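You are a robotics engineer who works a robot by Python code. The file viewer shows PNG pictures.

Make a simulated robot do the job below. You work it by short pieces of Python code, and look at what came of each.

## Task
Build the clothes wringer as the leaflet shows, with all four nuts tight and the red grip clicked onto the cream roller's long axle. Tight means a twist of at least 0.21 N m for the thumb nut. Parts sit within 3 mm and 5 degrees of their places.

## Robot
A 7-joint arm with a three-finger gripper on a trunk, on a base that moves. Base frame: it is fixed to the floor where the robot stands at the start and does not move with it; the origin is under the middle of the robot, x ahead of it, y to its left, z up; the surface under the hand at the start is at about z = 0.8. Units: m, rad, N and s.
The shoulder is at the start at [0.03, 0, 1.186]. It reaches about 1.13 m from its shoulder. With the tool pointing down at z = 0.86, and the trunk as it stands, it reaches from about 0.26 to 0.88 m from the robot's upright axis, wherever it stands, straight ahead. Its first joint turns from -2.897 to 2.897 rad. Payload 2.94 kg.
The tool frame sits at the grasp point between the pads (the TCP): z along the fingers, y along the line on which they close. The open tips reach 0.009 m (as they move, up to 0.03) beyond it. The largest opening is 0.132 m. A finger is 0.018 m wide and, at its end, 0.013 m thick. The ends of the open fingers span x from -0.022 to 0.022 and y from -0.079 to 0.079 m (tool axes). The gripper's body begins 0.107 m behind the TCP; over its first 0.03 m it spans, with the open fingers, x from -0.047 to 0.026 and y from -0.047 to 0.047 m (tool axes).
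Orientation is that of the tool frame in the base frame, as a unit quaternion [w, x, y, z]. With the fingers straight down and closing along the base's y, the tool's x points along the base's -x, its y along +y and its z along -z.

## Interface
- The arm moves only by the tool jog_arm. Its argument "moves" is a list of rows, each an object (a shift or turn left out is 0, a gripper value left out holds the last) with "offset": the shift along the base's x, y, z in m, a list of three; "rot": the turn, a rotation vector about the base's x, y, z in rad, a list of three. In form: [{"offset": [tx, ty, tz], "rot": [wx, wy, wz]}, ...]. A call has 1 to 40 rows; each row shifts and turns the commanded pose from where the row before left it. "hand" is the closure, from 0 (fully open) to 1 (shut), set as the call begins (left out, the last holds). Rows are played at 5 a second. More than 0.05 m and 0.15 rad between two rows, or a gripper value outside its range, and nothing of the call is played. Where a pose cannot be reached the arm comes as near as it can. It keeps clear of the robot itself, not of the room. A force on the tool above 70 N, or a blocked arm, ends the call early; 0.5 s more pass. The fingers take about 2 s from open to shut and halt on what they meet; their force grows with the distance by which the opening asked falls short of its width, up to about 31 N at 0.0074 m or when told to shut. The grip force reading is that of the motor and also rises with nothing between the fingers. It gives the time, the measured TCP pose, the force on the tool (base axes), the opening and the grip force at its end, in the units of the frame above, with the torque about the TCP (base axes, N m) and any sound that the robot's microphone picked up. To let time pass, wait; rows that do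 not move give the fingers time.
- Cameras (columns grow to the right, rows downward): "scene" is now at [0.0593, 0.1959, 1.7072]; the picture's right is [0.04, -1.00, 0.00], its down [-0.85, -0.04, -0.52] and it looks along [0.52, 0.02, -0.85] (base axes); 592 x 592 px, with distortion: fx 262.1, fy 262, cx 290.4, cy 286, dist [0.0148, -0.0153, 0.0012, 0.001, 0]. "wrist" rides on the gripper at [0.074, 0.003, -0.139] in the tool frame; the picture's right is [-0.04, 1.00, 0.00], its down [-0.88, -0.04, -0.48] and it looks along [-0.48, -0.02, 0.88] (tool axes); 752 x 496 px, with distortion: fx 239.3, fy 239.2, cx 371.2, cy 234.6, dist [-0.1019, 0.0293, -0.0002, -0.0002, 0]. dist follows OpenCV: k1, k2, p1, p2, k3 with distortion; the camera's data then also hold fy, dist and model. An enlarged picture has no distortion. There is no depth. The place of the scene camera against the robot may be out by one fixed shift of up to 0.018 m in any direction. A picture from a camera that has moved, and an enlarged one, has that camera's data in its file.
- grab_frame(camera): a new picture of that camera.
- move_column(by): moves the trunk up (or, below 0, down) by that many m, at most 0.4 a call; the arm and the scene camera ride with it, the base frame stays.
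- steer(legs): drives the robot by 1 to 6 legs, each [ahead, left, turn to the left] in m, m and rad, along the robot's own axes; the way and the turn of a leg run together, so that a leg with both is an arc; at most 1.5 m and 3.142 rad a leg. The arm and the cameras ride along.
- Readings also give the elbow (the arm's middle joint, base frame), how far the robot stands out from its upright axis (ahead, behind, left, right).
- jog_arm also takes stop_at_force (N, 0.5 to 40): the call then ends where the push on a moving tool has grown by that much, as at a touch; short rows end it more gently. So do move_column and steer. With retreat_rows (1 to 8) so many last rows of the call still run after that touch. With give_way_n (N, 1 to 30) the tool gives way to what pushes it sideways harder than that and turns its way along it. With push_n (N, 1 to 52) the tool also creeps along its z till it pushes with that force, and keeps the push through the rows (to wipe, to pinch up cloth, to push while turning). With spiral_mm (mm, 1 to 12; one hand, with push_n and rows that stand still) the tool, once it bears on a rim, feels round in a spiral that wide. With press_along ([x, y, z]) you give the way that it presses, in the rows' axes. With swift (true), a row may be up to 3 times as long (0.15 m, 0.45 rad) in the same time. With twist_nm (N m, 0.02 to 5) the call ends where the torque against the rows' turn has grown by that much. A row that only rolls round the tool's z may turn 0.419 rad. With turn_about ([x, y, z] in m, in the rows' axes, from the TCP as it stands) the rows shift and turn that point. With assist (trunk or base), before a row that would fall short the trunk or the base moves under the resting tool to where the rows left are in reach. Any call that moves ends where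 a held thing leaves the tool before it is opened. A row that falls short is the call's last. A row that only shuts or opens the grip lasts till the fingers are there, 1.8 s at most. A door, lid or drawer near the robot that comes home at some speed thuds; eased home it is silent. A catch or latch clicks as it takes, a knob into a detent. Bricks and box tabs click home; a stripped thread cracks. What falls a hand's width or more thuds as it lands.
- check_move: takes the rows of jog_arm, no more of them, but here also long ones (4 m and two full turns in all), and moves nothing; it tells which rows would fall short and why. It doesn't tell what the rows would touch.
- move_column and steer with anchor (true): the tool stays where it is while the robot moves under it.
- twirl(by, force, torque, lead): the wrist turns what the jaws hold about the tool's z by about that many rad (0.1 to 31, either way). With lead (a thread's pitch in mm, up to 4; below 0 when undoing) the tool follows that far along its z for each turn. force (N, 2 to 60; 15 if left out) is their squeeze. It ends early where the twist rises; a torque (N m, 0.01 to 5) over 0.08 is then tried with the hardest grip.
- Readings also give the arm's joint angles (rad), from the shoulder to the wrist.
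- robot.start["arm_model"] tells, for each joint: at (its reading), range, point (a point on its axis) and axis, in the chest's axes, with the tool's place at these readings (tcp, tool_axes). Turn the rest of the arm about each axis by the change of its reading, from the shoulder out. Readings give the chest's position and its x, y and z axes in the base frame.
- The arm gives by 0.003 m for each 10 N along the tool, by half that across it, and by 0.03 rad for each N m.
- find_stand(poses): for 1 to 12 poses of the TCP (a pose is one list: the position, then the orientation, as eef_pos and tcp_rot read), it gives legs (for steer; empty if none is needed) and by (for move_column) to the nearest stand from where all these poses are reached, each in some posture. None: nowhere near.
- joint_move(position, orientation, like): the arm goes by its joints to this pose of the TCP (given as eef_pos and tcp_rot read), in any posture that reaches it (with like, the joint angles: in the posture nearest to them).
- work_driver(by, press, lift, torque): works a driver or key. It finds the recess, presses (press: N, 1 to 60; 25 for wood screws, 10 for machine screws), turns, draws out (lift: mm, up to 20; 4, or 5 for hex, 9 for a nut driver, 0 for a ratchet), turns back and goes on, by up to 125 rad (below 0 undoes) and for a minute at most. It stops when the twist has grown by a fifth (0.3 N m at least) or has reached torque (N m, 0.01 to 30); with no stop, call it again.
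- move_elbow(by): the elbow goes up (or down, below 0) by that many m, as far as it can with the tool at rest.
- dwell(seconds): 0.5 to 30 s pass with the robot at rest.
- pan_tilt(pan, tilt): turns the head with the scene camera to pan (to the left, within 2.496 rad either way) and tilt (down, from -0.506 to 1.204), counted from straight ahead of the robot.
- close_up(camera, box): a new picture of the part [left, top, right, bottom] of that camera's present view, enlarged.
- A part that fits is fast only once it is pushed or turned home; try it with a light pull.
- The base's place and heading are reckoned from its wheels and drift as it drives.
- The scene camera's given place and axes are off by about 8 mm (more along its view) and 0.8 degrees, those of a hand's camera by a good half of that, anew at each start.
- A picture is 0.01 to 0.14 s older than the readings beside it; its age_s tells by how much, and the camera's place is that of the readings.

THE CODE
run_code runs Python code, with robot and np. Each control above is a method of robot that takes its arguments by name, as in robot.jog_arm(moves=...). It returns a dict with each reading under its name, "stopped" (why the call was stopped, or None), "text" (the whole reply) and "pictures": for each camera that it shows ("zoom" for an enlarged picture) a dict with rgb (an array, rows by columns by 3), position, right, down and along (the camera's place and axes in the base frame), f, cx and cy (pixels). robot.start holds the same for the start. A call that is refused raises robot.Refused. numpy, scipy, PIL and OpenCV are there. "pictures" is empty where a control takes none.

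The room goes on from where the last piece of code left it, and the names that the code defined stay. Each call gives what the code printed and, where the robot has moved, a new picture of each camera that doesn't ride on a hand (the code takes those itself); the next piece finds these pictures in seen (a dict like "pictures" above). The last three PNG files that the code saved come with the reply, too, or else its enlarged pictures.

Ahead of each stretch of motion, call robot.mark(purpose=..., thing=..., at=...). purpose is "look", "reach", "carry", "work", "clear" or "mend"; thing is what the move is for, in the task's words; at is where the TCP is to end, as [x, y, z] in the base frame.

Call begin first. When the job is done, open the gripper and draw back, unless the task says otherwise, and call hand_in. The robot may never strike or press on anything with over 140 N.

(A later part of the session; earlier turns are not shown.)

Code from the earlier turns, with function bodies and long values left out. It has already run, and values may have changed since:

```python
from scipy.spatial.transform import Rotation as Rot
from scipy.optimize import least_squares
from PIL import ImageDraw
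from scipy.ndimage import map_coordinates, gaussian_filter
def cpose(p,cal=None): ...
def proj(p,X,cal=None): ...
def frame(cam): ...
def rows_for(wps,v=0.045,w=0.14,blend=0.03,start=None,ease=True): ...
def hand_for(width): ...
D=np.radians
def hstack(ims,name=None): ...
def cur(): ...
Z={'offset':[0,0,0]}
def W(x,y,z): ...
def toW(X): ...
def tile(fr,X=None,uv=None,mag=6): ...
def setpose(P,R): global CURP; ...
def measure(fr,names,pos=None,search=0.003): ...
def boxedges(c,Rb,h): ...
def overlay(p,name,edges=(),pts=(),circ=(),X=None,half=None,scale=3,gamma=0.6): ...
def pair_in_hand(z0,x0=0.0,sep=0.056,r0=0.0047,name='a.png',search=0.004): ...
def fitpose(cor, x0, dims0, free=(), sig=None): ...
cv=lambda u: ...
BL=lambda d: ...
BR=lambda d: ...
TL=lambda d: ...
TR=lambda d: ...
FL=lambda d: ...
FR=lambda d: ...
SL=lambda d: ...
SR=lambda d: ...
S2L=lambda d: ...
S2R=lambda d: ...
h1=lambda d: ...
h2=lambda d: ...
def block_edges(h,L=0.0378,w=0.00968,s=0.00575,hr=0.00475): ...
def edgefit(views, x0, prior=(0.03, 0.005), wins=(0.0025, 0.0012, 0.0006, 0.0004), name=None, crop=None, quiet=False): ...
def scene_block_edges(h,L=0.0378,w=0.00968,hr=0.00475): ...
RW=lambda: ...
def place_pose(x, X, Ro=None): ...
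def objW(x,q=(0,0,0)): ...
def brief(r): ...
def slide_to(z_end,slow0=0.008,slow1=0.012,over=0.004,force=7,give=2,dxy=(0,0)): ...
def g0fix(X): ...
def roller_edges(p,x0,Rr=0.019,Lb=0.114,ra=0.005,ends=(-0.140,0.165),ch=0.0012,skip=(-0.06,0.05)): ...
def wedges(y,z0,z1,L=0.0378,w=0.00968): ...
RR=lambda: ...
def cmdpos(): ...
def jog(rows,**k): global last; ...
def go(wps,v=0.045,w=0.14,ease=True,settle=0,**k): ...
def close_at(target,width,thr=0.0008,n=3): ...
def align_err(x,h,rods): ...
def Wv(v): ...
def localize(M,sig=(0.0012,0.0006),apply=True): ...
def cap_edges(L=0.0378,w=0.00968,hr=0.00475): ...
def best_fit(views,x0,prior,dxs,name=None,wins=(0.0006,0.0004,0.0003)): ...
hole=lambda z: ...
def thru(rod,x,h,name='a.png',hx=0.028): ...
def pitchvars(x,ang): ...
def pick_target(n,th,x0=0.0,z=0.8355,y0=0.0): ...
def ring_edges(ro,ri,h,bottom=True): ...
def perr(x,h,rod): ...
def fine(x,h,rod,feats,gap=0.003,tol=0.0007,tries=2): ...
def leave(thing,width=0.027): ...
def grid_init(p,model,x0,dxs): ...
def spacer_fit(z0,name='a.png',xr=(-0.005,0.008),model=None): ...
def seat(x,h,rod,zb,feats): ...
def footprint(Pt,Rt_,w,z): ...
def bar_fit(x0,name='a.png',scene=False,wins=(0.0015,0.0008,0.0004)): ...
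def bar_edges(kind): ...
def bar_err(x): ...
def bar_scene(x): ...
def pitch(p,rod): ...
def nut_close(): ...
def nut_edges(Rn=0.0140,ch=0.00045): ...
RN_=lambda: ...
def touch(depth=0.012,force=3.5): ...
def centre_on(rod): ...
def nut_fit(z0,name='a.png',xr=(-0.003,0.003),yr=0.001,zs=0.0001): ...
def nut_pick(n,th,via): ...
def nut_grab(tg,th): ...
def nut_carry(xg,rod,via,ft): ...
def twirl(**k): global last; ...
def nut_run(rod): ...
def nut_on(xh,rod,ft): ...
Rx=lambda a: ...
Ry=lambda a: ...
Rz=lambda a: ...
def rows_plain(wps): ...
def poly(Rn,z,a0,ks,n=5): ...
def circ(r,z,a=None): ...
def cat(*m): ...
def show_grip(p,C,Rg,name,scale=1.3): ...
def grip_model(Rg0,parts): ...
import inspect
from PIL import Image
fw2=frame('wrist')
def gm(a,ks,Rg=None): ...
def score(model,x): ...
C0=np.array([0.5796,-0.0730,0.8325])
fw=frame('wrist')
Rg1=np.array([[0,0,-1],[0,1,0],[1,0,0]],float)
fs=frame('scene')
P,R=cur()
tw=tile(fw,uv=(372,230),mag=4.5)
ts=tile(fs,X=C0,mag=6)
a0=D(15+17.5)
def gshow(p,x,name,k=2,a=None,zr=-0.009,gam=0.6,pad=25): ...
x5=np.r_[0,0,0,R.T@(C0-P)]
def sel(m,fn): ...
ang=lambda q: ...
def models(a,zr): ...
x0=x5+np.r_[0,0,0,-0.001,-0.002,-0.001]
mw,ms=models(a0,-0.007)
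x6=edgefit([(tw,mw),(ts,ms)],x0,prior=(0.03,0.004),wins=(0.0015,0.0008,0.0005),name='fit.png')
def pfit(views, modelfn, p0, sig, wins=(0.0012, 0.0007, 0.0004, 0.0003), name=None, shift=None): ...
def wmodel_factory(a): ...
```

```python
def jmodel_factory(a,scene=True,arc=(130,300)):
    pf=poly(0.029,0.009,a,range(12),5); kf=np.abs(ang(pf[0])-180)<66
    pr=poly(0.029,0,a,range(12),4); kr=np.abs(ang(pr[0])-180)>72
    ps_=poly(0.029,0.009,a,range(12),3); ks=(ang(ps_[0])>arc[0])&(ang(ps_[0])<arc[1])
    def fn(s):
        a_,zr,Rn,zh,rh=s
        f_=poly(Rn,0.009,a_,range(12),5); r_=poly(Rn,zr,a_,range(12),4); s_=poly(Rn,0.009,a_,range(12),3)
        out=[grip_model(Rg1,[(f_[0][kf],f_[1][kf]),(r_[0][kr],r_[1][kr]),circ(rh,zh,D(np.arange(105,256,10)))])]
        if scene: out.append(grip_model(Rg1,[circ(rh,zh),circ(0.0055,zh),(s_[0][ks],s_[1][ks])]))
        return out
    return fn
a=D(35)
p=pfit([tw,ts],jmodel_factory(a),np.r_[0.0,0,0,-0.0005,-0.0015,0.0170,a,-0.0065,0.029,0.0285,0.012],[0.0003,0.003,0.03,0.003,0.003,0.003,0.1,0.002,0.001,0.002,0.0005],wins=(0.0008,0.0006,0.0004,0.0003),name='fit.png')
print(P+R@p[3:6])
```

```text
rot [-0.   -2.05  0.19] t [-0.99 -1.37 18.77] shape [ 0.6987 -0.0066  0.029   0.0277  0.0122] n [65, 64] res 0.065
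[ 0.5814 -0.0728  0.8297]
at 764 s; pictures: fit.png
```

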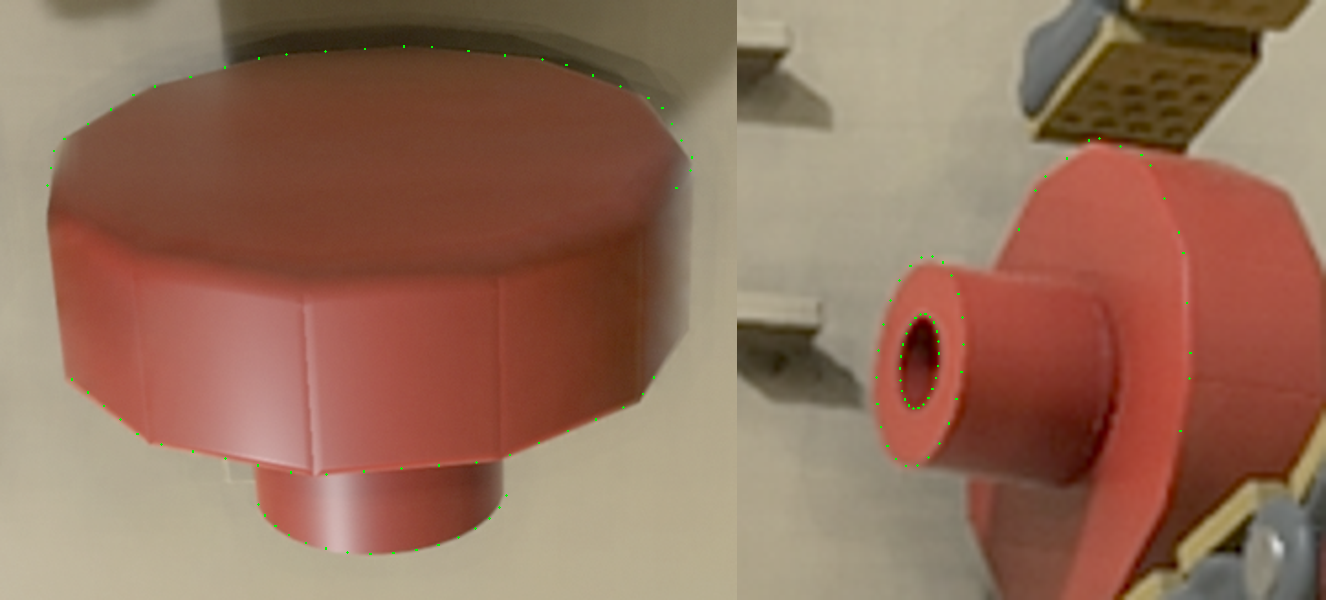

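```python
pA=p.copy()
d=R@np.array([-0.0020,-0.0014,0.0018]); tgt=P+d
robot.mark(purpose='reach',thing='red grip',at=[float(v) for v in tgt])
r=jog([{'offset':[float(v) for v in d]},Z])
fw=frame('wrist'); tw=tile(fw,uv=(372,230),mag=4.5); P2,R2=cur(); print(R.T@(P2-P)*1e3)
p0=pA.copy(); p0[3:6]+=np.array([0.002,0.0014,-0.0018])
SG=[0.0003,0.003,0.03,0.003,0.003,0.003,0.02,0.0001,0.00003,0.0001,0.00005]
p=pfit([tw],jmodel_factory(pA[6],scene=False),p0,SG,wins=(0.0012,0.0008,0.0004,0.0003),name='fit.png')
t=tile(fw,uv=(372,225),mag=3.5)
im=Image.fromarray(np.clip(255*(np.asarray(t['rgb'],float)/255)**0.6,0,255).astype(np.uint8)); im=im.resize((im.width*3//2,im.height*3//2),Image.BICUBIC); im.save('a.png')
```

```text
t=764.3 P [ 0.5807 -0.0712  0.8479] W [ 0.072  -0.5956] rpy [ 0.3  -0.13 84.54] F [0.6, -0.4, -0.5] M [0.02, 0.0, -0.01] w 0.0763 g 0.1 stop:  []
   err mm [-0.9  0.5  1.2]
[-2.5367 -0.3547  0.586 ]
rot [ 0.   -2.03  0.5 ] t [ 0.4  -1.38 18.88] shape [ 0.6918 -0.007   0.029   0.0277  0.0122] n [67] res 0.034
at 764 s; pictures: scene, fit.png, a.png
```

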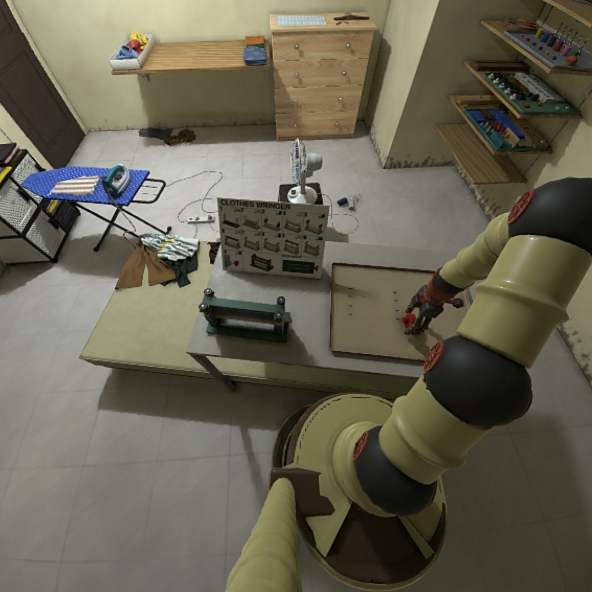

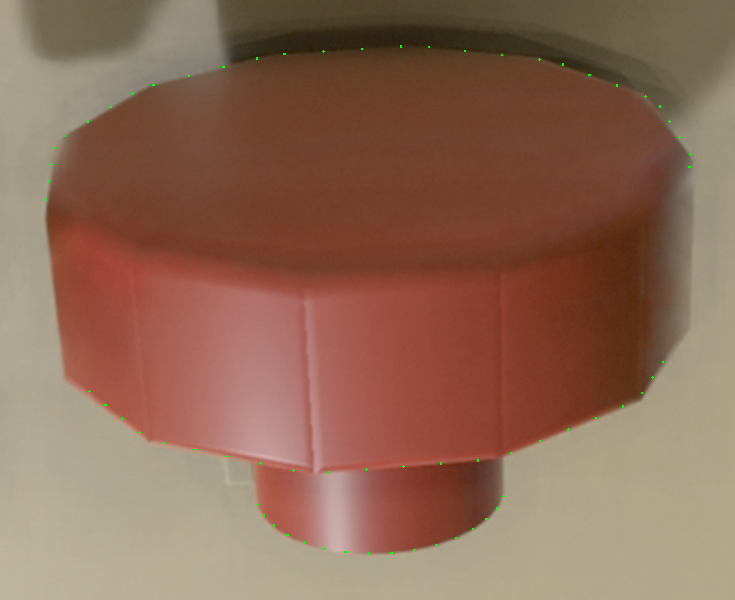

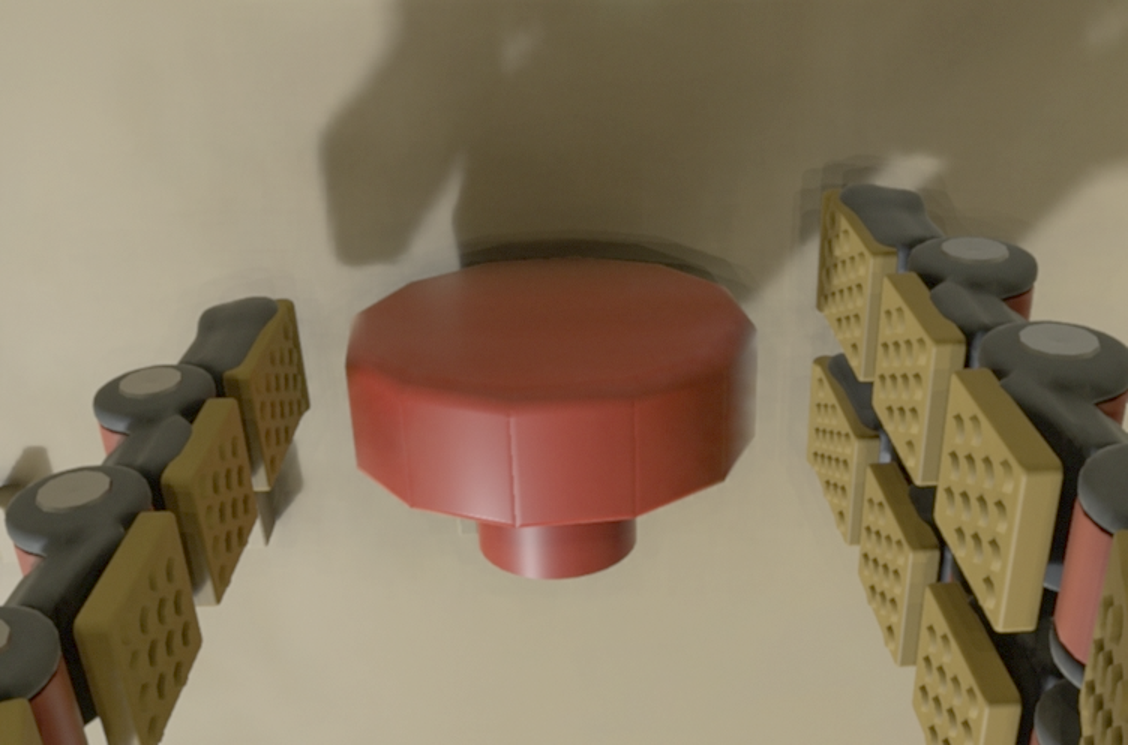

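```python
r=jog([Z,Z,Z,Z],hand=hand_for(0.042))
fw=frame('wrist'); tw=tile(fw,uv=(372,230),mag=4.5); fs=frame('scene'); ts=tile(fs,X=C0,mag=6)
p0=p.copy(); p0[4]=0; p0[6]-=0.045
pB=pfit([tw],jmodel_factory(p0[6],scene=False),p0,[0.0003,0.02,0.03,0.003,0.003,0.003,0.05,0.0001,0.00003,0.0001,0.00005],wins=(0.0012,0.0008,0.0004,0.0003),name='fit.png')
t=tile(fw,uv=(372,225),mag=3.5)
im=Image.fromarray(np.clip(255*(np.asarray(t['rgb'],float)/255)**0.6,0,255).astype(np.uint8)); im=im.resize((im.width*3//2,im.height*3//2),Image.BICUBIC); im.save('a.png')
Image.fromarray(np.clip(255*(np.asarray(ts['rgb'],float)/255)**0.6,0,255).astype(np.uint8)).crop((170,170,420,420)).resize((750,750),Image.BICUBIC).save('b.png')
```

```text
t=766.0 P [ 0.5794 -0.0717  0.8471] W [ 0.0708 -0.5962] rpy [ 0.38 -0.22 84.6 ] F [0.4, 0.8, -0.4] M [0.03, -0.02, 0.02] w 0.0565 g 31.0 stop:  ['mean force: [-0.05, 0.01, 0.13]']
   err mm [-1.5 -0.4 -0.4]
rot [ 0.   -2.09 -0.01] t [ 0.18  0.01 18.33] shape [ 0.6741 -0.007   0.029   0.0276  0.0122] n [67] res 0.036
at 766 s; pictures: scene, fit.png, a.png, b.png
```

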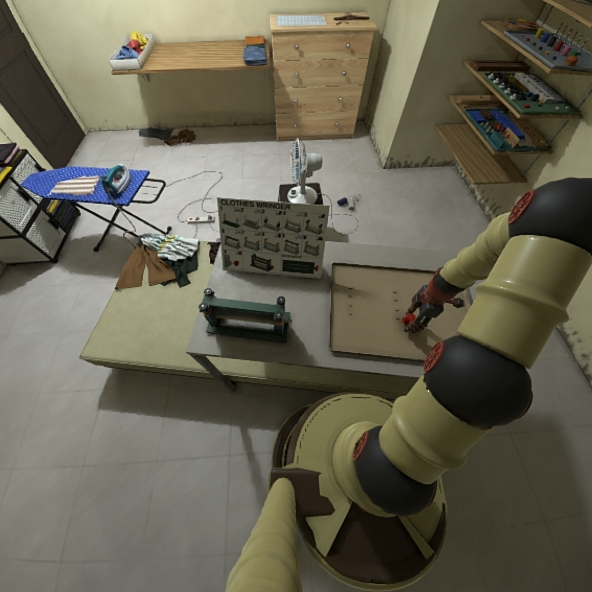

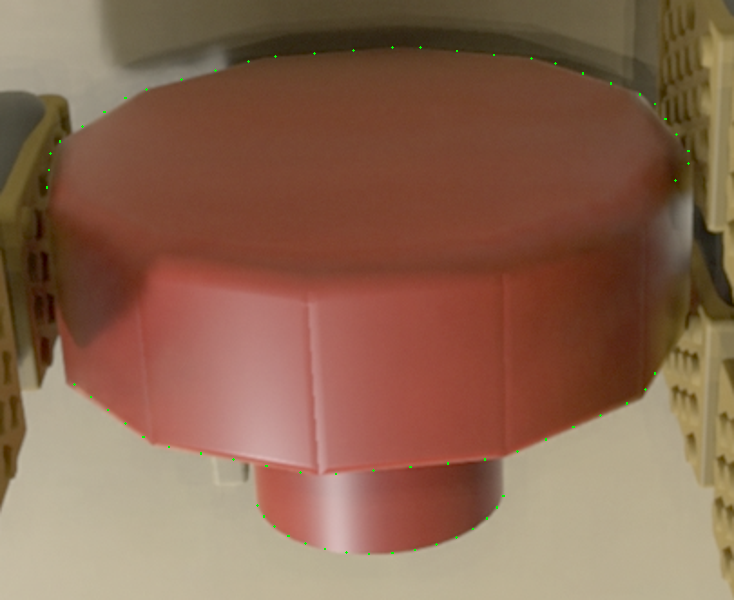

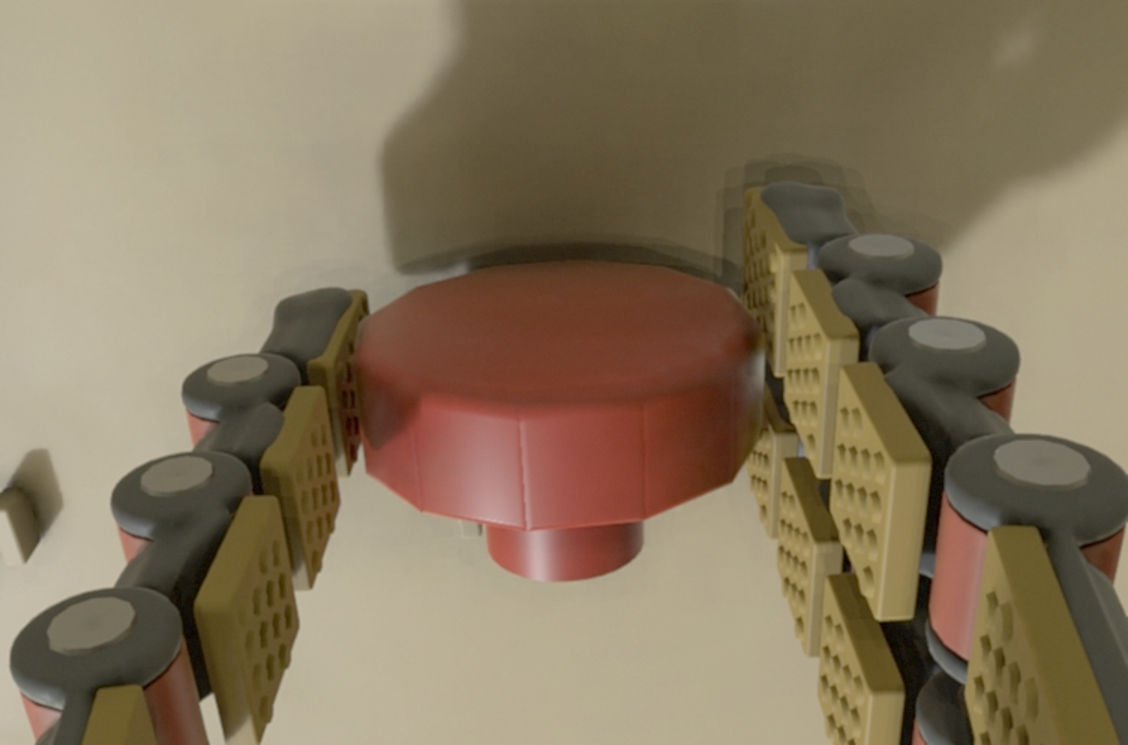

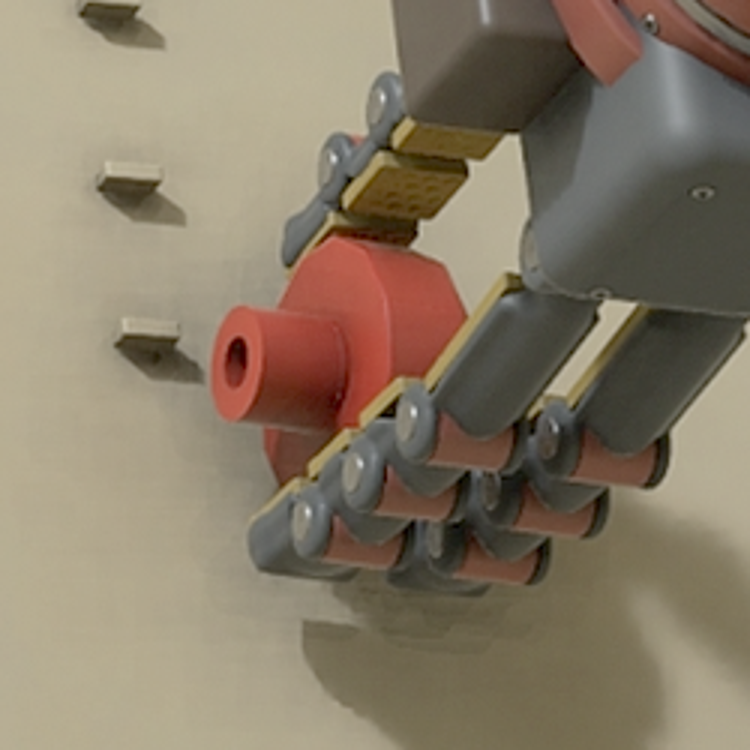

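```python
Rv=RR(); cg=np.array([0.0002,0,0.0183])
Tp=lambda xp,yp,z:W(xp,yp,z)-Rv@cg
P,R=cur()
wps=[(P+[0,0.0,0.035],Rv,0.03),(Tp(0,-0.29,0.880),Rv),(Tp(0,-0.235,0.859),Rv,0.03),(Tp(0,-0.210,0.859),Rv,0.015)]
rows=rows_for(wps,0.045,0.14,start=(cmdpos(),R)); print(len(rows),robot.check_move(moves=rows)['text'],wps[-1][0])
robot.mark(purpose='carry',thing='red grip',at=[float(v) for v in wps[-1][0]])
r=jog(rows+[Z])
fw=frame('wrist'); fs=frame('scene')
tw=tile(fw,uv=(372,230),mag=4.5)
pC=pfit([tw],jmodel_factory(pB[6],scene=False),pB,[0.0003,0.02,0.03,0.003,0.003,0.003,0.05,0.0001,0.00003,0.0001,0.00005],wins=(0.0008,0.0004,0.0003))
def bright(t,k=1.0,crop=None,g=0.6):
    im=Image.fromarray(np.clip(255*(np.asarray(t['rgb'],float)/255)**g,0,255).astype(np.uint8))
    if crop: im=im.crop(crop)
    return im.resize((int(im.width*k),int(im.height*k)),Image.BICUBIC)
t=tile(fw,uv=(372,265),mag=3.2); bright(t,1.5).save('a.png')
ts=tile(fs,X=W(0,-0.18,0.859),mag=6); bright(ts,2.5,(130,150,460,440)).save('b.png')
```

```text
13 every row is in reach [0.5448 0.3196 0.8773]
t=769.8 P [0.544  0.3216 0.8762] W [-0.0009 -0.2078] rpy [ 0.02  0.29 84.54] F [1.1, -0.5, -0.1] M [-0.01, 0.0, -0.04] w 0.0565 g 31.2 stop:  []
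   err mm [-0.7  2.1 -1.1]
rot [ 0.    0.06 -0.5 ] t [ 0.17  0.18 17.79] shape [ 0.6476 -0.007   0.029   0.0276  0.0122] n [36] res 0.044
at 770 s; pictures: scene, a.png, b.png
```

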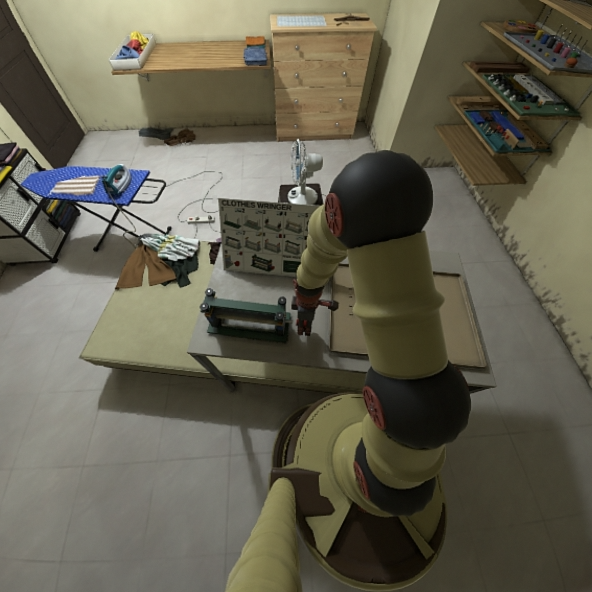

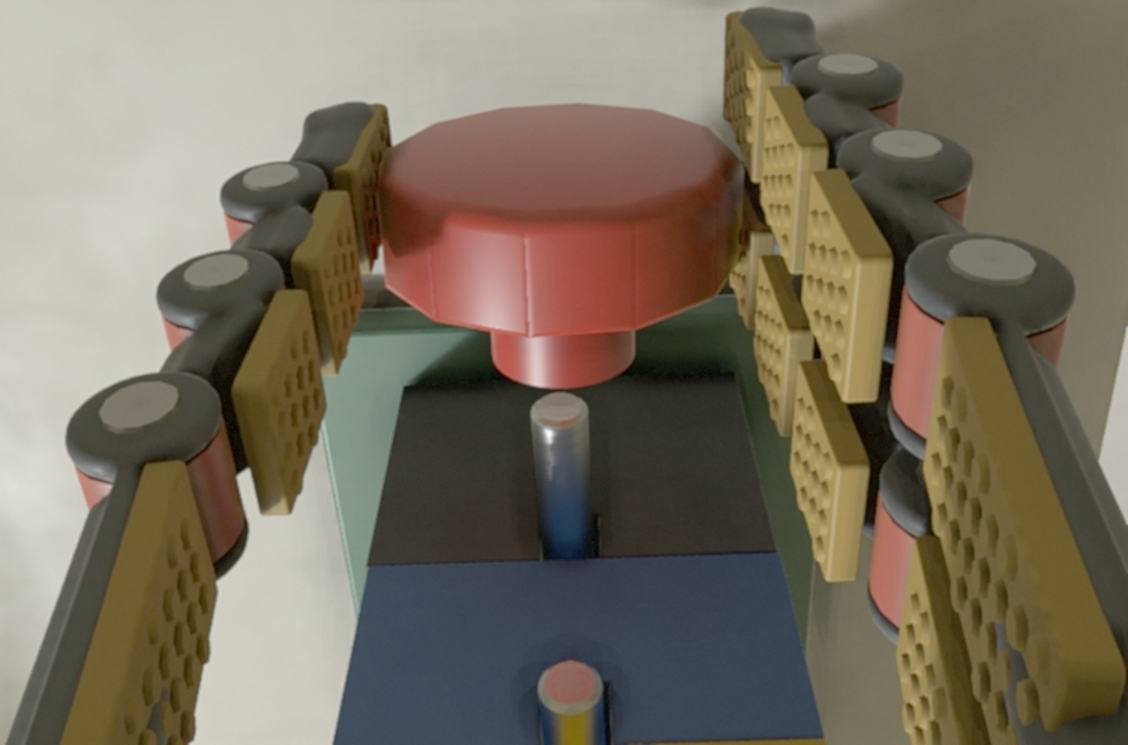

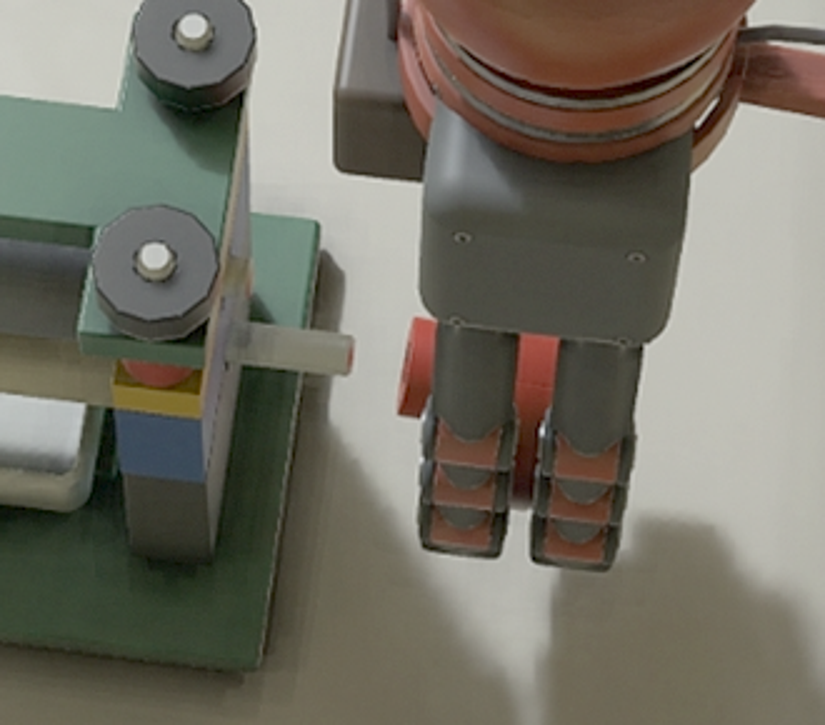

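```python
def gmodel_factory(a):
    pf=poly(0.029,0.009,a,range(12),5); kf=np.abs(ang(pf[0])-180)<60
    pr=poly(0.029,0,a,range(12),4); kr=np.abs(ang(pr[0])-180)>100
    def fn(s):
        a_,zr,Rn,zh,rh=s
        f_=poly(Rn,0.009,a_,range(12),5); r_=poly(Rn,zr,a_,range(12),4)
        out=[grip_model(Rg1,[(f_[0][kf],f_[1][kf]),(r_[0][kr],r_[1][kr]),circ(rh,zh,D(np.arange(105,256,10)))])]
        # scene: hub face rim on the camera's side and the hub's two silhouette lines
        an=D(SA+np.arange(-80,81,16)); e=[];et=[]
        for b in(D(SA-90),D(SA+90)):
            for z in np.linspace(zh-0.0045,zh-0.0012,6): e.append([rh*np.cos(b),rh*np.sin(b),z]); et.append([0,0,1.])
        out.append(grip_model(Rg1,[circ(rh,zh,an),(np.array(e),np.array(et))]))
        return out
    return fn
def scene_angle(X):
    P,R=cur(); v=Rg1.T@R.T@(cpose(ts)[1]-X); return np.degrees(np.arctan2(v[1],v[0]))%360
SA=scene_angle(W(0,-0.18,0.859)); print(SA)
tw=tile(fw,uv=(372,245),mag=4.2)
pC=pfit([tw,ts],gmodel_factory(pB[6]),pB,[0.0003,0.02,0.03,0.003,0.003,0.003,0.05,0.0003,0.00003,0.0005,0.0001],wins=(0.0012,0.0008,0.0004,0.0003),name='fit.png')
def amodel(s):
    r,=s; e=[];et=[]; e2=[];et2=[]
    for b in(D(90),D(270)):
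        for z in np.linspace(0.002,0.02,10): e.append([r*np.cos(b),r*np.sin(b),z]); et.append([0,0,1.])
    for b in(D(SA-90),D(SA+90)):
        for z in np.linspace(0.002,0.012,10): e2.append([r*np.cos(b),r*np.sin(b),z]); et2.append([0,0,1.])
    return [grip_model(Rg1,[circ(r-0.0003,0.0002,D(np.arange(-70,71,14))),(np.array(e),np.array(et))]),
            grip_model(Rg1,[circ(r-0.0003,0.0002,D(SA+180+np.arange(-60,61,15))),(np.array(e2),np.array(et2))])]
P,R=cur(); tw2=tile(fw,uv=(372,285),mag=6)
a0_=np.r_[0,0,0,R.T@(W(0,-0.165,0.859)-P),0.005]; print(a0_)
pX=pfit([tw2,ts],amodel,a0_,[0.0003,0.01,0.01,0.003,0.003,0.003,0.0003],wins=(0.002,0.0012,0.0006,0.0004),name='fit2.png')
hub=lambda p:p[3:6]+Rot.from_rotvec(p[:3]).apply(Rg1@[0,0,p[9]])
print('hub',toW(P+R@hub(pC)),'axle',toW(P+R@pX[3:6]))
```

```text
156.61493594678413
rot [-0.   -2.67 -0.46] t [ 0.28  0.39 15.15] shape [ 0.6993 -0.0069  0.029   0.0247  0.0127] n [37, 22] res 0.085
[ 0.      0.      0.     -0.0429 -0.0008  0.017   0.005 ]
rot [ 0.   -0.04  0.15] t [-43.08  -1.01  15.47] shape [0.0051] n [29, 29] res 0.055
hub [-0.0015 -0.1835  0.8621] axle [ 0.0002 -0.1648  0.8606]
at 770 s; pictures: fit.png, fit2.png
```

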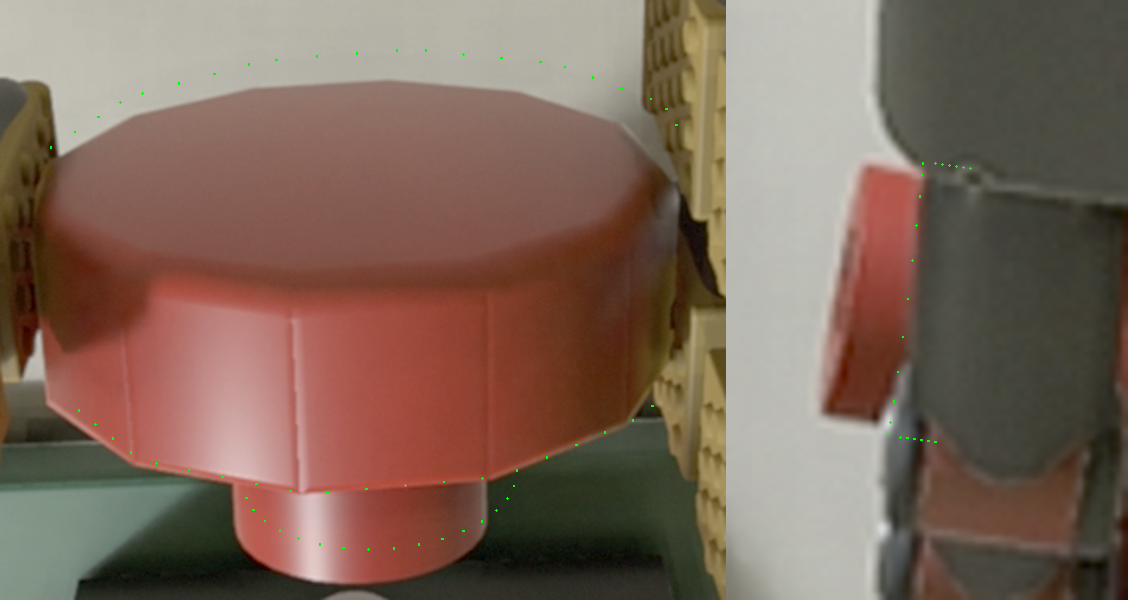

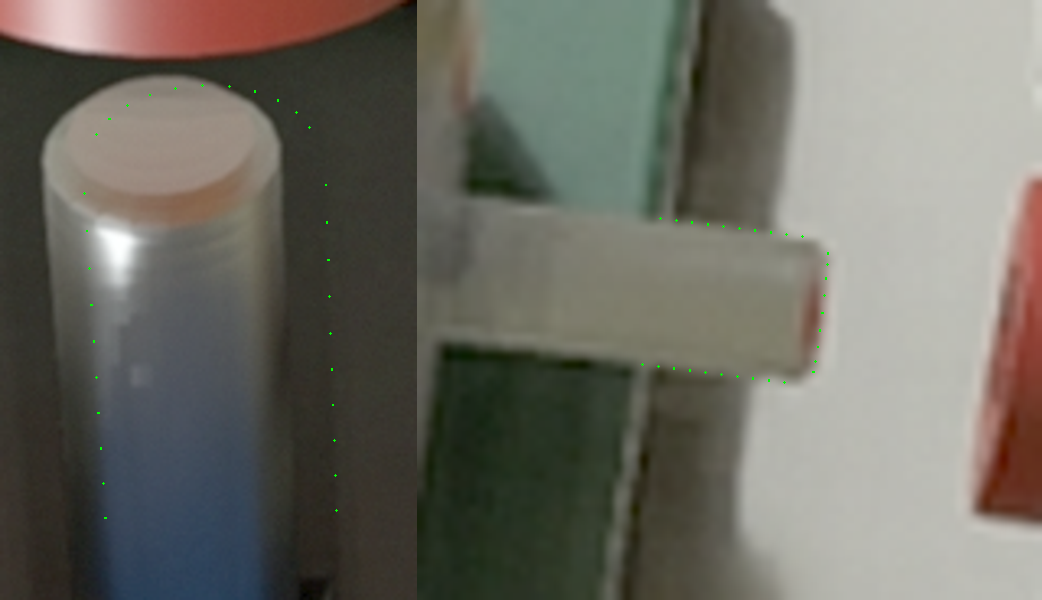

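```python
def pscore(views,modelfn,p,G=None):
    Pt,Rt_=CUR; s=0
    for v_,g,(q,t) in zip(views,G,modelfn(p[6:])):
        w_=lambda q:proj(v_,Pt+(p[3:6]+Rot.from_rotvec(p[:3]).apply(q))@Rt_.T)
        u=w_(q); tn=w_(q+1e-4*t)-u; tn/=np.linalg.norm(tn,axis=1,keepdims=True); nn=np.c_[-tn[:,1],tn[:,0]]
        v=[map_coordinates(g,[(u+k*nn)[:,1],(u+k*nn)[:,0]],order=1,mode='nearest') for k in(-2,2)]
        s+=np.abs(v[0]-v[1]).sum()
    return s
def redness(v_):
    a=np.asarray(v_['rgb'],np.float32)+4; r=(a[...,0]-a[...,1])/(a[...,0]+a[...,1]); return gaussian_filter(np.clip(r/0.25,0,1),1.5)
CUR=cur(); views=[tw,ts]; G=[redness(v) for v in views]; fn=gmodel_factory(pB[6]); M_=fn(pB[6:]); fn0=lambda s:M_
out=[]
for ty in D(np.arange(-6,7,2)):
  for dx in np.arange(-0.005,0.0011,0.0007):
    for dy in(-0.0007,0,0.0007):
      for dz in np.arange(-0.003,0.0061,0.001):
        p=pB.copy(); p[1]=ty; p[3:6]+=[dx,dy,dz]; out.append((pscore(views,fn0,p,G),p))
out.sort(key=lambda a:-a[0])
for s,p in out[:6]: print(round(s,1),np.round(np.degrees(p[1]),1),np.round(p[3:6]*1e3,1))
pC=pfit(views,fn,out[0][1],[0.0003,0.05,0.03,0.003,0.003,0.003,0.05,0.0003,0.00003,0.0005,0.0001],wins=(0.0006,0.0004,0.0003),name='fit.png')
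a0_=np.r_[0,0,0,-0.0431,-0.0028,0.0165,0.005]
pX=pfit([tw2,ts],amodel,a0_,[0.0003,0.01,0.01,0.003,0.003,0.003,0.0003],wins=(0.0008,0.0006,0.0004),name='fit2.png')
print('hub',toW(P+R@hub(pC)),'axle',toW(P+R@pX[3:6]))
```

```text
36.2 -4.0 [-3.4 -0.7 18.3]
34.5 -4.0 [-4.1 -0.7 19.3]
33.6 -6.0 [-3.4 -0.7 18.3]
33.5 -4.0 [-2.7 -0.7 17.3]
33.2 -6.0 [-2.7 -0.7 17.3]
32.0 -6.0 [-4.1 -0.7 19.3]
rot [ 0.   -4.66  0.65] t [-3.36 -1.17 18.94] shape [ 0.6778 -0.0069  0.029   0.0275  0.0124] n [57, 23] res 0.049
rot [ 0.   19.98  1.78] t [-44.69  -2.72  16.64] shape [0.0051] n [31, 29] res 0.051
hub [ 0.0006 -0.1771  0.8594] axle [ 0.0019 -0.1632  0.8594]
at 770 s; pictures: fit.png, fit2.png
```

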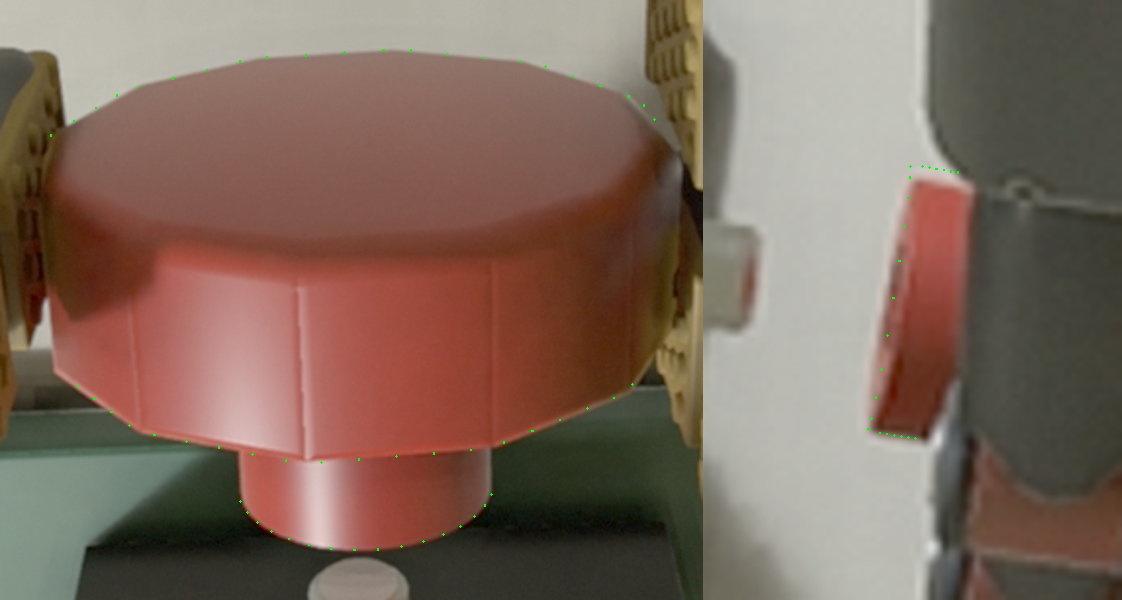

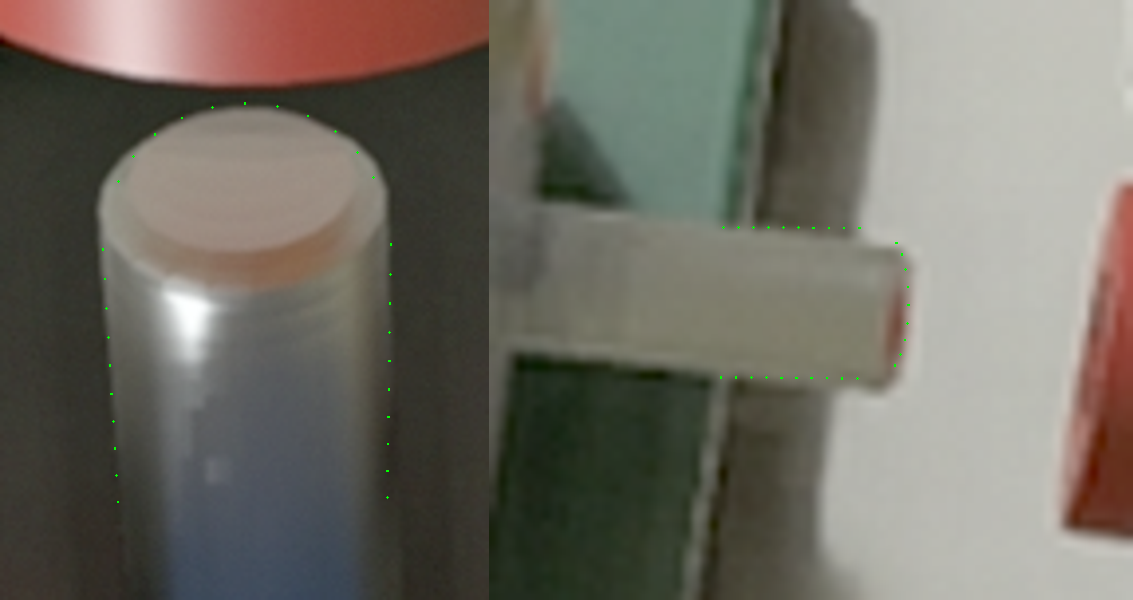

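```python
src=inspect.getsource(pfit).replace("name=None,shift=None):","name=None,pose=None):").replace("Pt,Rt_=cur(); p=np.array(p0,float)","Pt,Rt_=cur() if pose is None else pose; p=np.array(p0,float)")
exec(src)
tf=tile(fw2,uv=(362,220),mag=4.5)
poseF=(np.array([0.5796,-0.0733,0.8329]),RR())
pf_=poly(0.029,0.009,D(32.5),range(12),6); kf_=~((np.abs((ang(pf_[0])+180)%360-180)<38))
pr_=poly(0.029,0,D(32.5),range(12),4); kr_=np.abs(ang(pr_[0])-180)<60
def fmodel(s):
    a_,zr,Rn,zh,rh,ri=s
    f_=poly(Rn,0.009,a_,range(12),6); r_=poly(Rn,zr,a_,range(12),4)
    return [grip_model(Rg1,[(f_[0][kf_],f_[1][kf_]),(r_[0][kr_],r_[1][kr_]),circ(rh,zh),circ(ri,zh)])]
for ty in(-3,0):
    pF=pfit([tf],fmodel,np.r_[0,D(ty),0,0,0,0,D(32.5),-0.007,0.029,0.027,0.012,0.0055],[0.0003,0.1,0.05,0.003,0.003,0.003,0.1,0.003,0.00001,0.003,0.001,0.001],wins=(0.0015,0.0008,0.0005,0.0003),name='fit.png',pose=poseF)
fwb=frame('wrist'); twb=tile(fwb,uv=(372,245),mag=4.2)
print('diff',np.abs(redness(twb)-redness(tw)).sum()/redness(tw).sum())
```

```text
rot [ 0.   -4.39 -0.48] t [0.57 0.01 1.1 ] shape [ 0.5634 -0.0067  0.029   0.0273  0.0111  0.0052] n [60] res 0.051
rot [-0.   -5.86 -0.76] t [ 1.24 -0.01  0.57] shape [ 0.5763 -0.007   0.029   0.0298  0.0109  0.0053] n [60] res 0.057
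diff 0.032004476
at 770 s; pictures: fit.png
```

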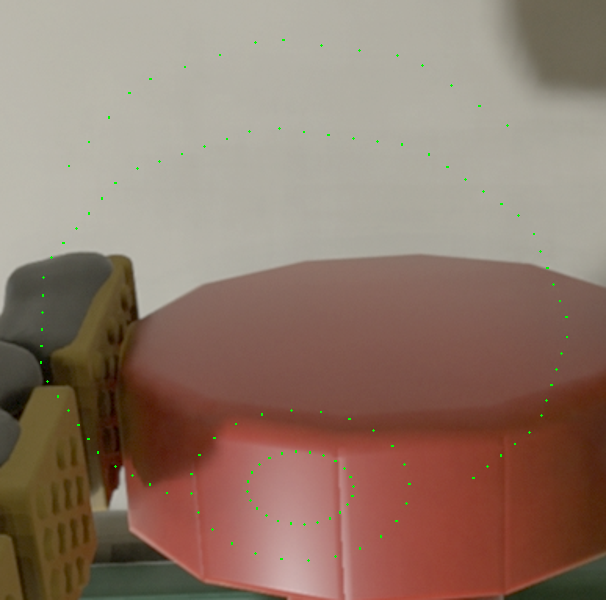

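```python
for ty in(-3,0):
    pF=pfit([fw2],fmodel,np.r_[0,D(ty),0,0,0,0,D(32.5),-0.007,0.029,0.027,0.012,0.0055],[0.0003,0.1,0.05,0.003,0.003,0.003,0.1,0.003,0.00001,0.003,0.001,0.001],wins=(0.0015,0.0008,0.0005,0.0003),name='fit.png',pose=poseF)
```

```text
rot [ 0.   -4.36 -0.22] t [ 2.02 -0.27  1.9 ] shape [ 0.5648 -0.0059  0.029   0.0278  0.0121  0.0049] n [121] res 0.071
rot [ 0.   -4.19 -0.27] t [ 1.96 -0.27  1.8 ] shape [ 0.5638 -0.0059  0.029   0.0277  0.0121  0.005 ] n [121] res 0.069
at 770 s; pictures: fit.png
```

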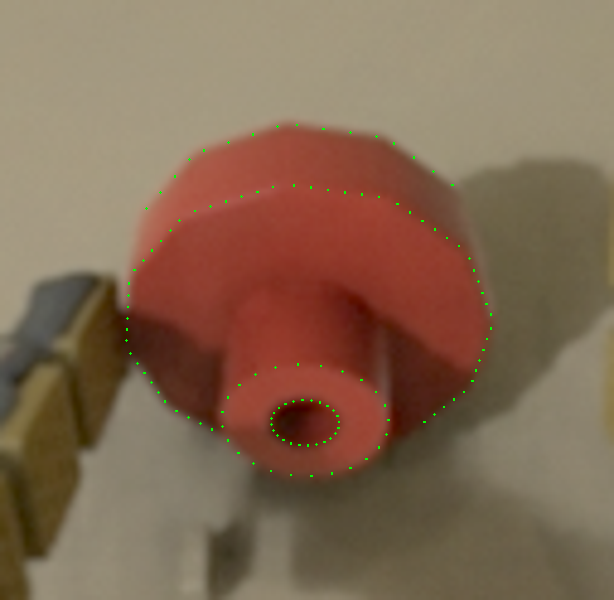

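```python
def avgtile(fr,n=4,**k):
    ts_=[tile(fr,**k) for _ in range(n)]; p=dict(ts_[0]); p['rgb']=np.mean([np.asarray(t['rgb'],np.float32) for t in ts_],0); return p
def pfit2(views,modelfn,p0,free,wins=(0.0008,0.0005,0.0003),name=None,pose=None,feat=None,quiet=False):
    Pt,Rt_=cur() if pose is None else pose; p=np.array(p0,float); free=list(free)
    G=[gaussian_filter(255*(np.asarray(v['rgb'],np.float32)/255)**0.6,(0.8,0.8,0)) if feat is None else feat(v) for v in views]
    world=lambda x,q:Pt+(x[3:6]+Rot.from_rotvec(x[:3]).apply(q))@Rt_.T
    for win in wins:
        data=[]
        for v_,g,(q,t) in zip(views,G,modelfn(p[6:])):
            X=world(p,q); u=proj(v_,X); tn=proj(v_,world(p,q+1e-4*t))-u; tn/=np.linalg.norm(tn,axis=1,keepdims=True); nn=np.c_[-tn[:,1],tn[:,0]]
            sc=v_['f']/np.linalg.norm(X-v_['position'],axis=1); s=np.linspace(-1,1,61)[None]*np.maximum(win*sc,2.5)[:,None]; v=0
            for o in(-1.5,0,1.5):
                U=u[:,None]+nn[:,None]*s[...,None]+o*tn[:,None]; v=v+np.stack([map_coordinates(g[...,c],[U[...,1],U[...,0]],order=3,mode='nearest') for c in range(g.shape[2])],-1)/3
            dv=np.linalg.norm(np.gradient(v,axis=1),axis=-1)/(s[:,1]-s[:,0])[:,None]; dv=gaussian_filter(dv,(0,1.5)); k=dv.argmax(1); i=np.arange(len(k))
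            ok=(k>0)&(k<60)&(dv[i,k]>1.0); data.append((ok,(u+nn*s[i,k][:,None]),nn,sc))
        def res(z):
            y=p.copy(); y[free]=z
            return np.concatenate([(((proj(v_,world(y,q))-m)*nn).sum(1)/sc/0.00012)[ok] for v_,(q,t),(ok,m,nn,sc) in zip(views,modelfn(y[6:]),data)])
        f=least_squares(res,p[free],x_scale=1e-3,loss='soft_l1',f_scale=1.0); p[free]=f.x
    try: sd=np.sqrt(np.diag(np.linalg.inv(f.jac.T@f.jac)))
    except Exception: sd=np.zeros(len(free))
    if not quiet: print('rot',np.round(np.degrees(p[:3]),2),'t',np.round(p[3:6]*1e3,2),'shape',np.round(p[6:],5),'n',[int(d[0].sum()) for d in data],'res %.3f'%(np.median(np.abs(f.fun))*0.12),'sd',np.round(sd*1e3,2))
    if name:
        ims=[]
        for v_,(q,t) in zip(views,modelfn(p[6:])):
            u=proj(v_,world(p,q)); l,tp=np.floor(u.min(0)-20).astype(int); r_,b=np.ceil(u.max(0)+20).astype(int); k=min(600/(b-tp),750/(r_-l))
            im=Image.fromarray(np.clip(255*(np.asarray(v_['rgb'],float)/255)**0.6,0,255).astype(np.uint8)).crop((l,tp,r_,b)); im=im.resize((int(im.width*k),int(im.height*k)),Image.BICUBIC); d=ImageDraw.Draw(im)
            for c in (u-[l,tp]+0.5)*k-0.5: d.ellipse([c[0]-.9,c[1]-.9,c[0]+.9,c[1]+.9],fill=(0,255,0))
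            ims.append(im)
        hstack(ims,name)
    return p
tw=avgtile(fw,uv=(372,245),mag=4.2); tw2=avgtile(fw,uv=(372,285),mag=6); ts=avgtile(fs,X=W(0,-0.18,0.859),mag=6)
def amodel(s):
    r,=s; e=[];et=[]; e2=[];et2=[]
    for b in(D(90),D(270)):
        for z in np.linspace(0.002,0.010,8): e.append([r*np.cos(b),r*np.sin(b),z]); et.append([0,0,1.])
    for b in(D(SA-90),D(SA+90)):
        for z in np.linspace(0.002,0.026,12): e2.append([r*np.cos(b),r*np.sin(b),z]); et2.append([0,0,1.])
    return [grip_model(Rg1,[circ(r-0.001,0.0,D(np.arange(-30,31,10))),circ(r-0.001,0.0,D(np.arange(150,211,15))),(np.array(e),np.array(et))]),
            grip_model(Rg1,[circ(r-0.001,0.0,D(SA+180+np.arange(-45,46,15))),(np.array(e2),np.array(et2))])]
P,R=cur(); rot0=Rot.from_matrix(R.T@RR()).as_rotvec(); print(np.degrees(rot0))
pX=pfit2([tw2,ts],amodel,np.r_[rot0,-0.0445,-0.0027,0.0166,0.005],[3,4,5,6],wins=(0.0009,0.0006,0.0004),name='fit2.png')
p0=pC.copy(); p0[4]+=0.0003
pC=pfit2([tw,ts],gmodel_factory(pB[6]),p0,[1,2,3,4,5,6,7,9,10],wins=(0.0012,0.0008,0.0005),name='fit.png')
print('hub',toW(P+R@hub(pC)),'axle',toW(P+R@pX[3:6]))
```

```text
[ 0.0193 -0.2937 -0.1303]
rot [ 0.02 -0.29 -0.13] t [-43.31  -1.73  17.  ] shape [0.0051] n [12, 30] res 0.048 sd [0.05 0.06 0.12 0.03]
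rot [ 0.   -3.91  0.49] t [-2.96 -1.14 18.81] shape [ 0.6551 -0.0062  0.029   0.0279  0.0123] n [56, 23] res 0.087 sd [ 5.75  2.49  0.22  0.07  0.17 12.83  0.28  0.17  0.06]
hub [ 0.0005 -0.1771  0.8592] axle [ 0.0009 -0.1646  0.859 ]
at 770 s; pictures: fit2.png, fit.png
```

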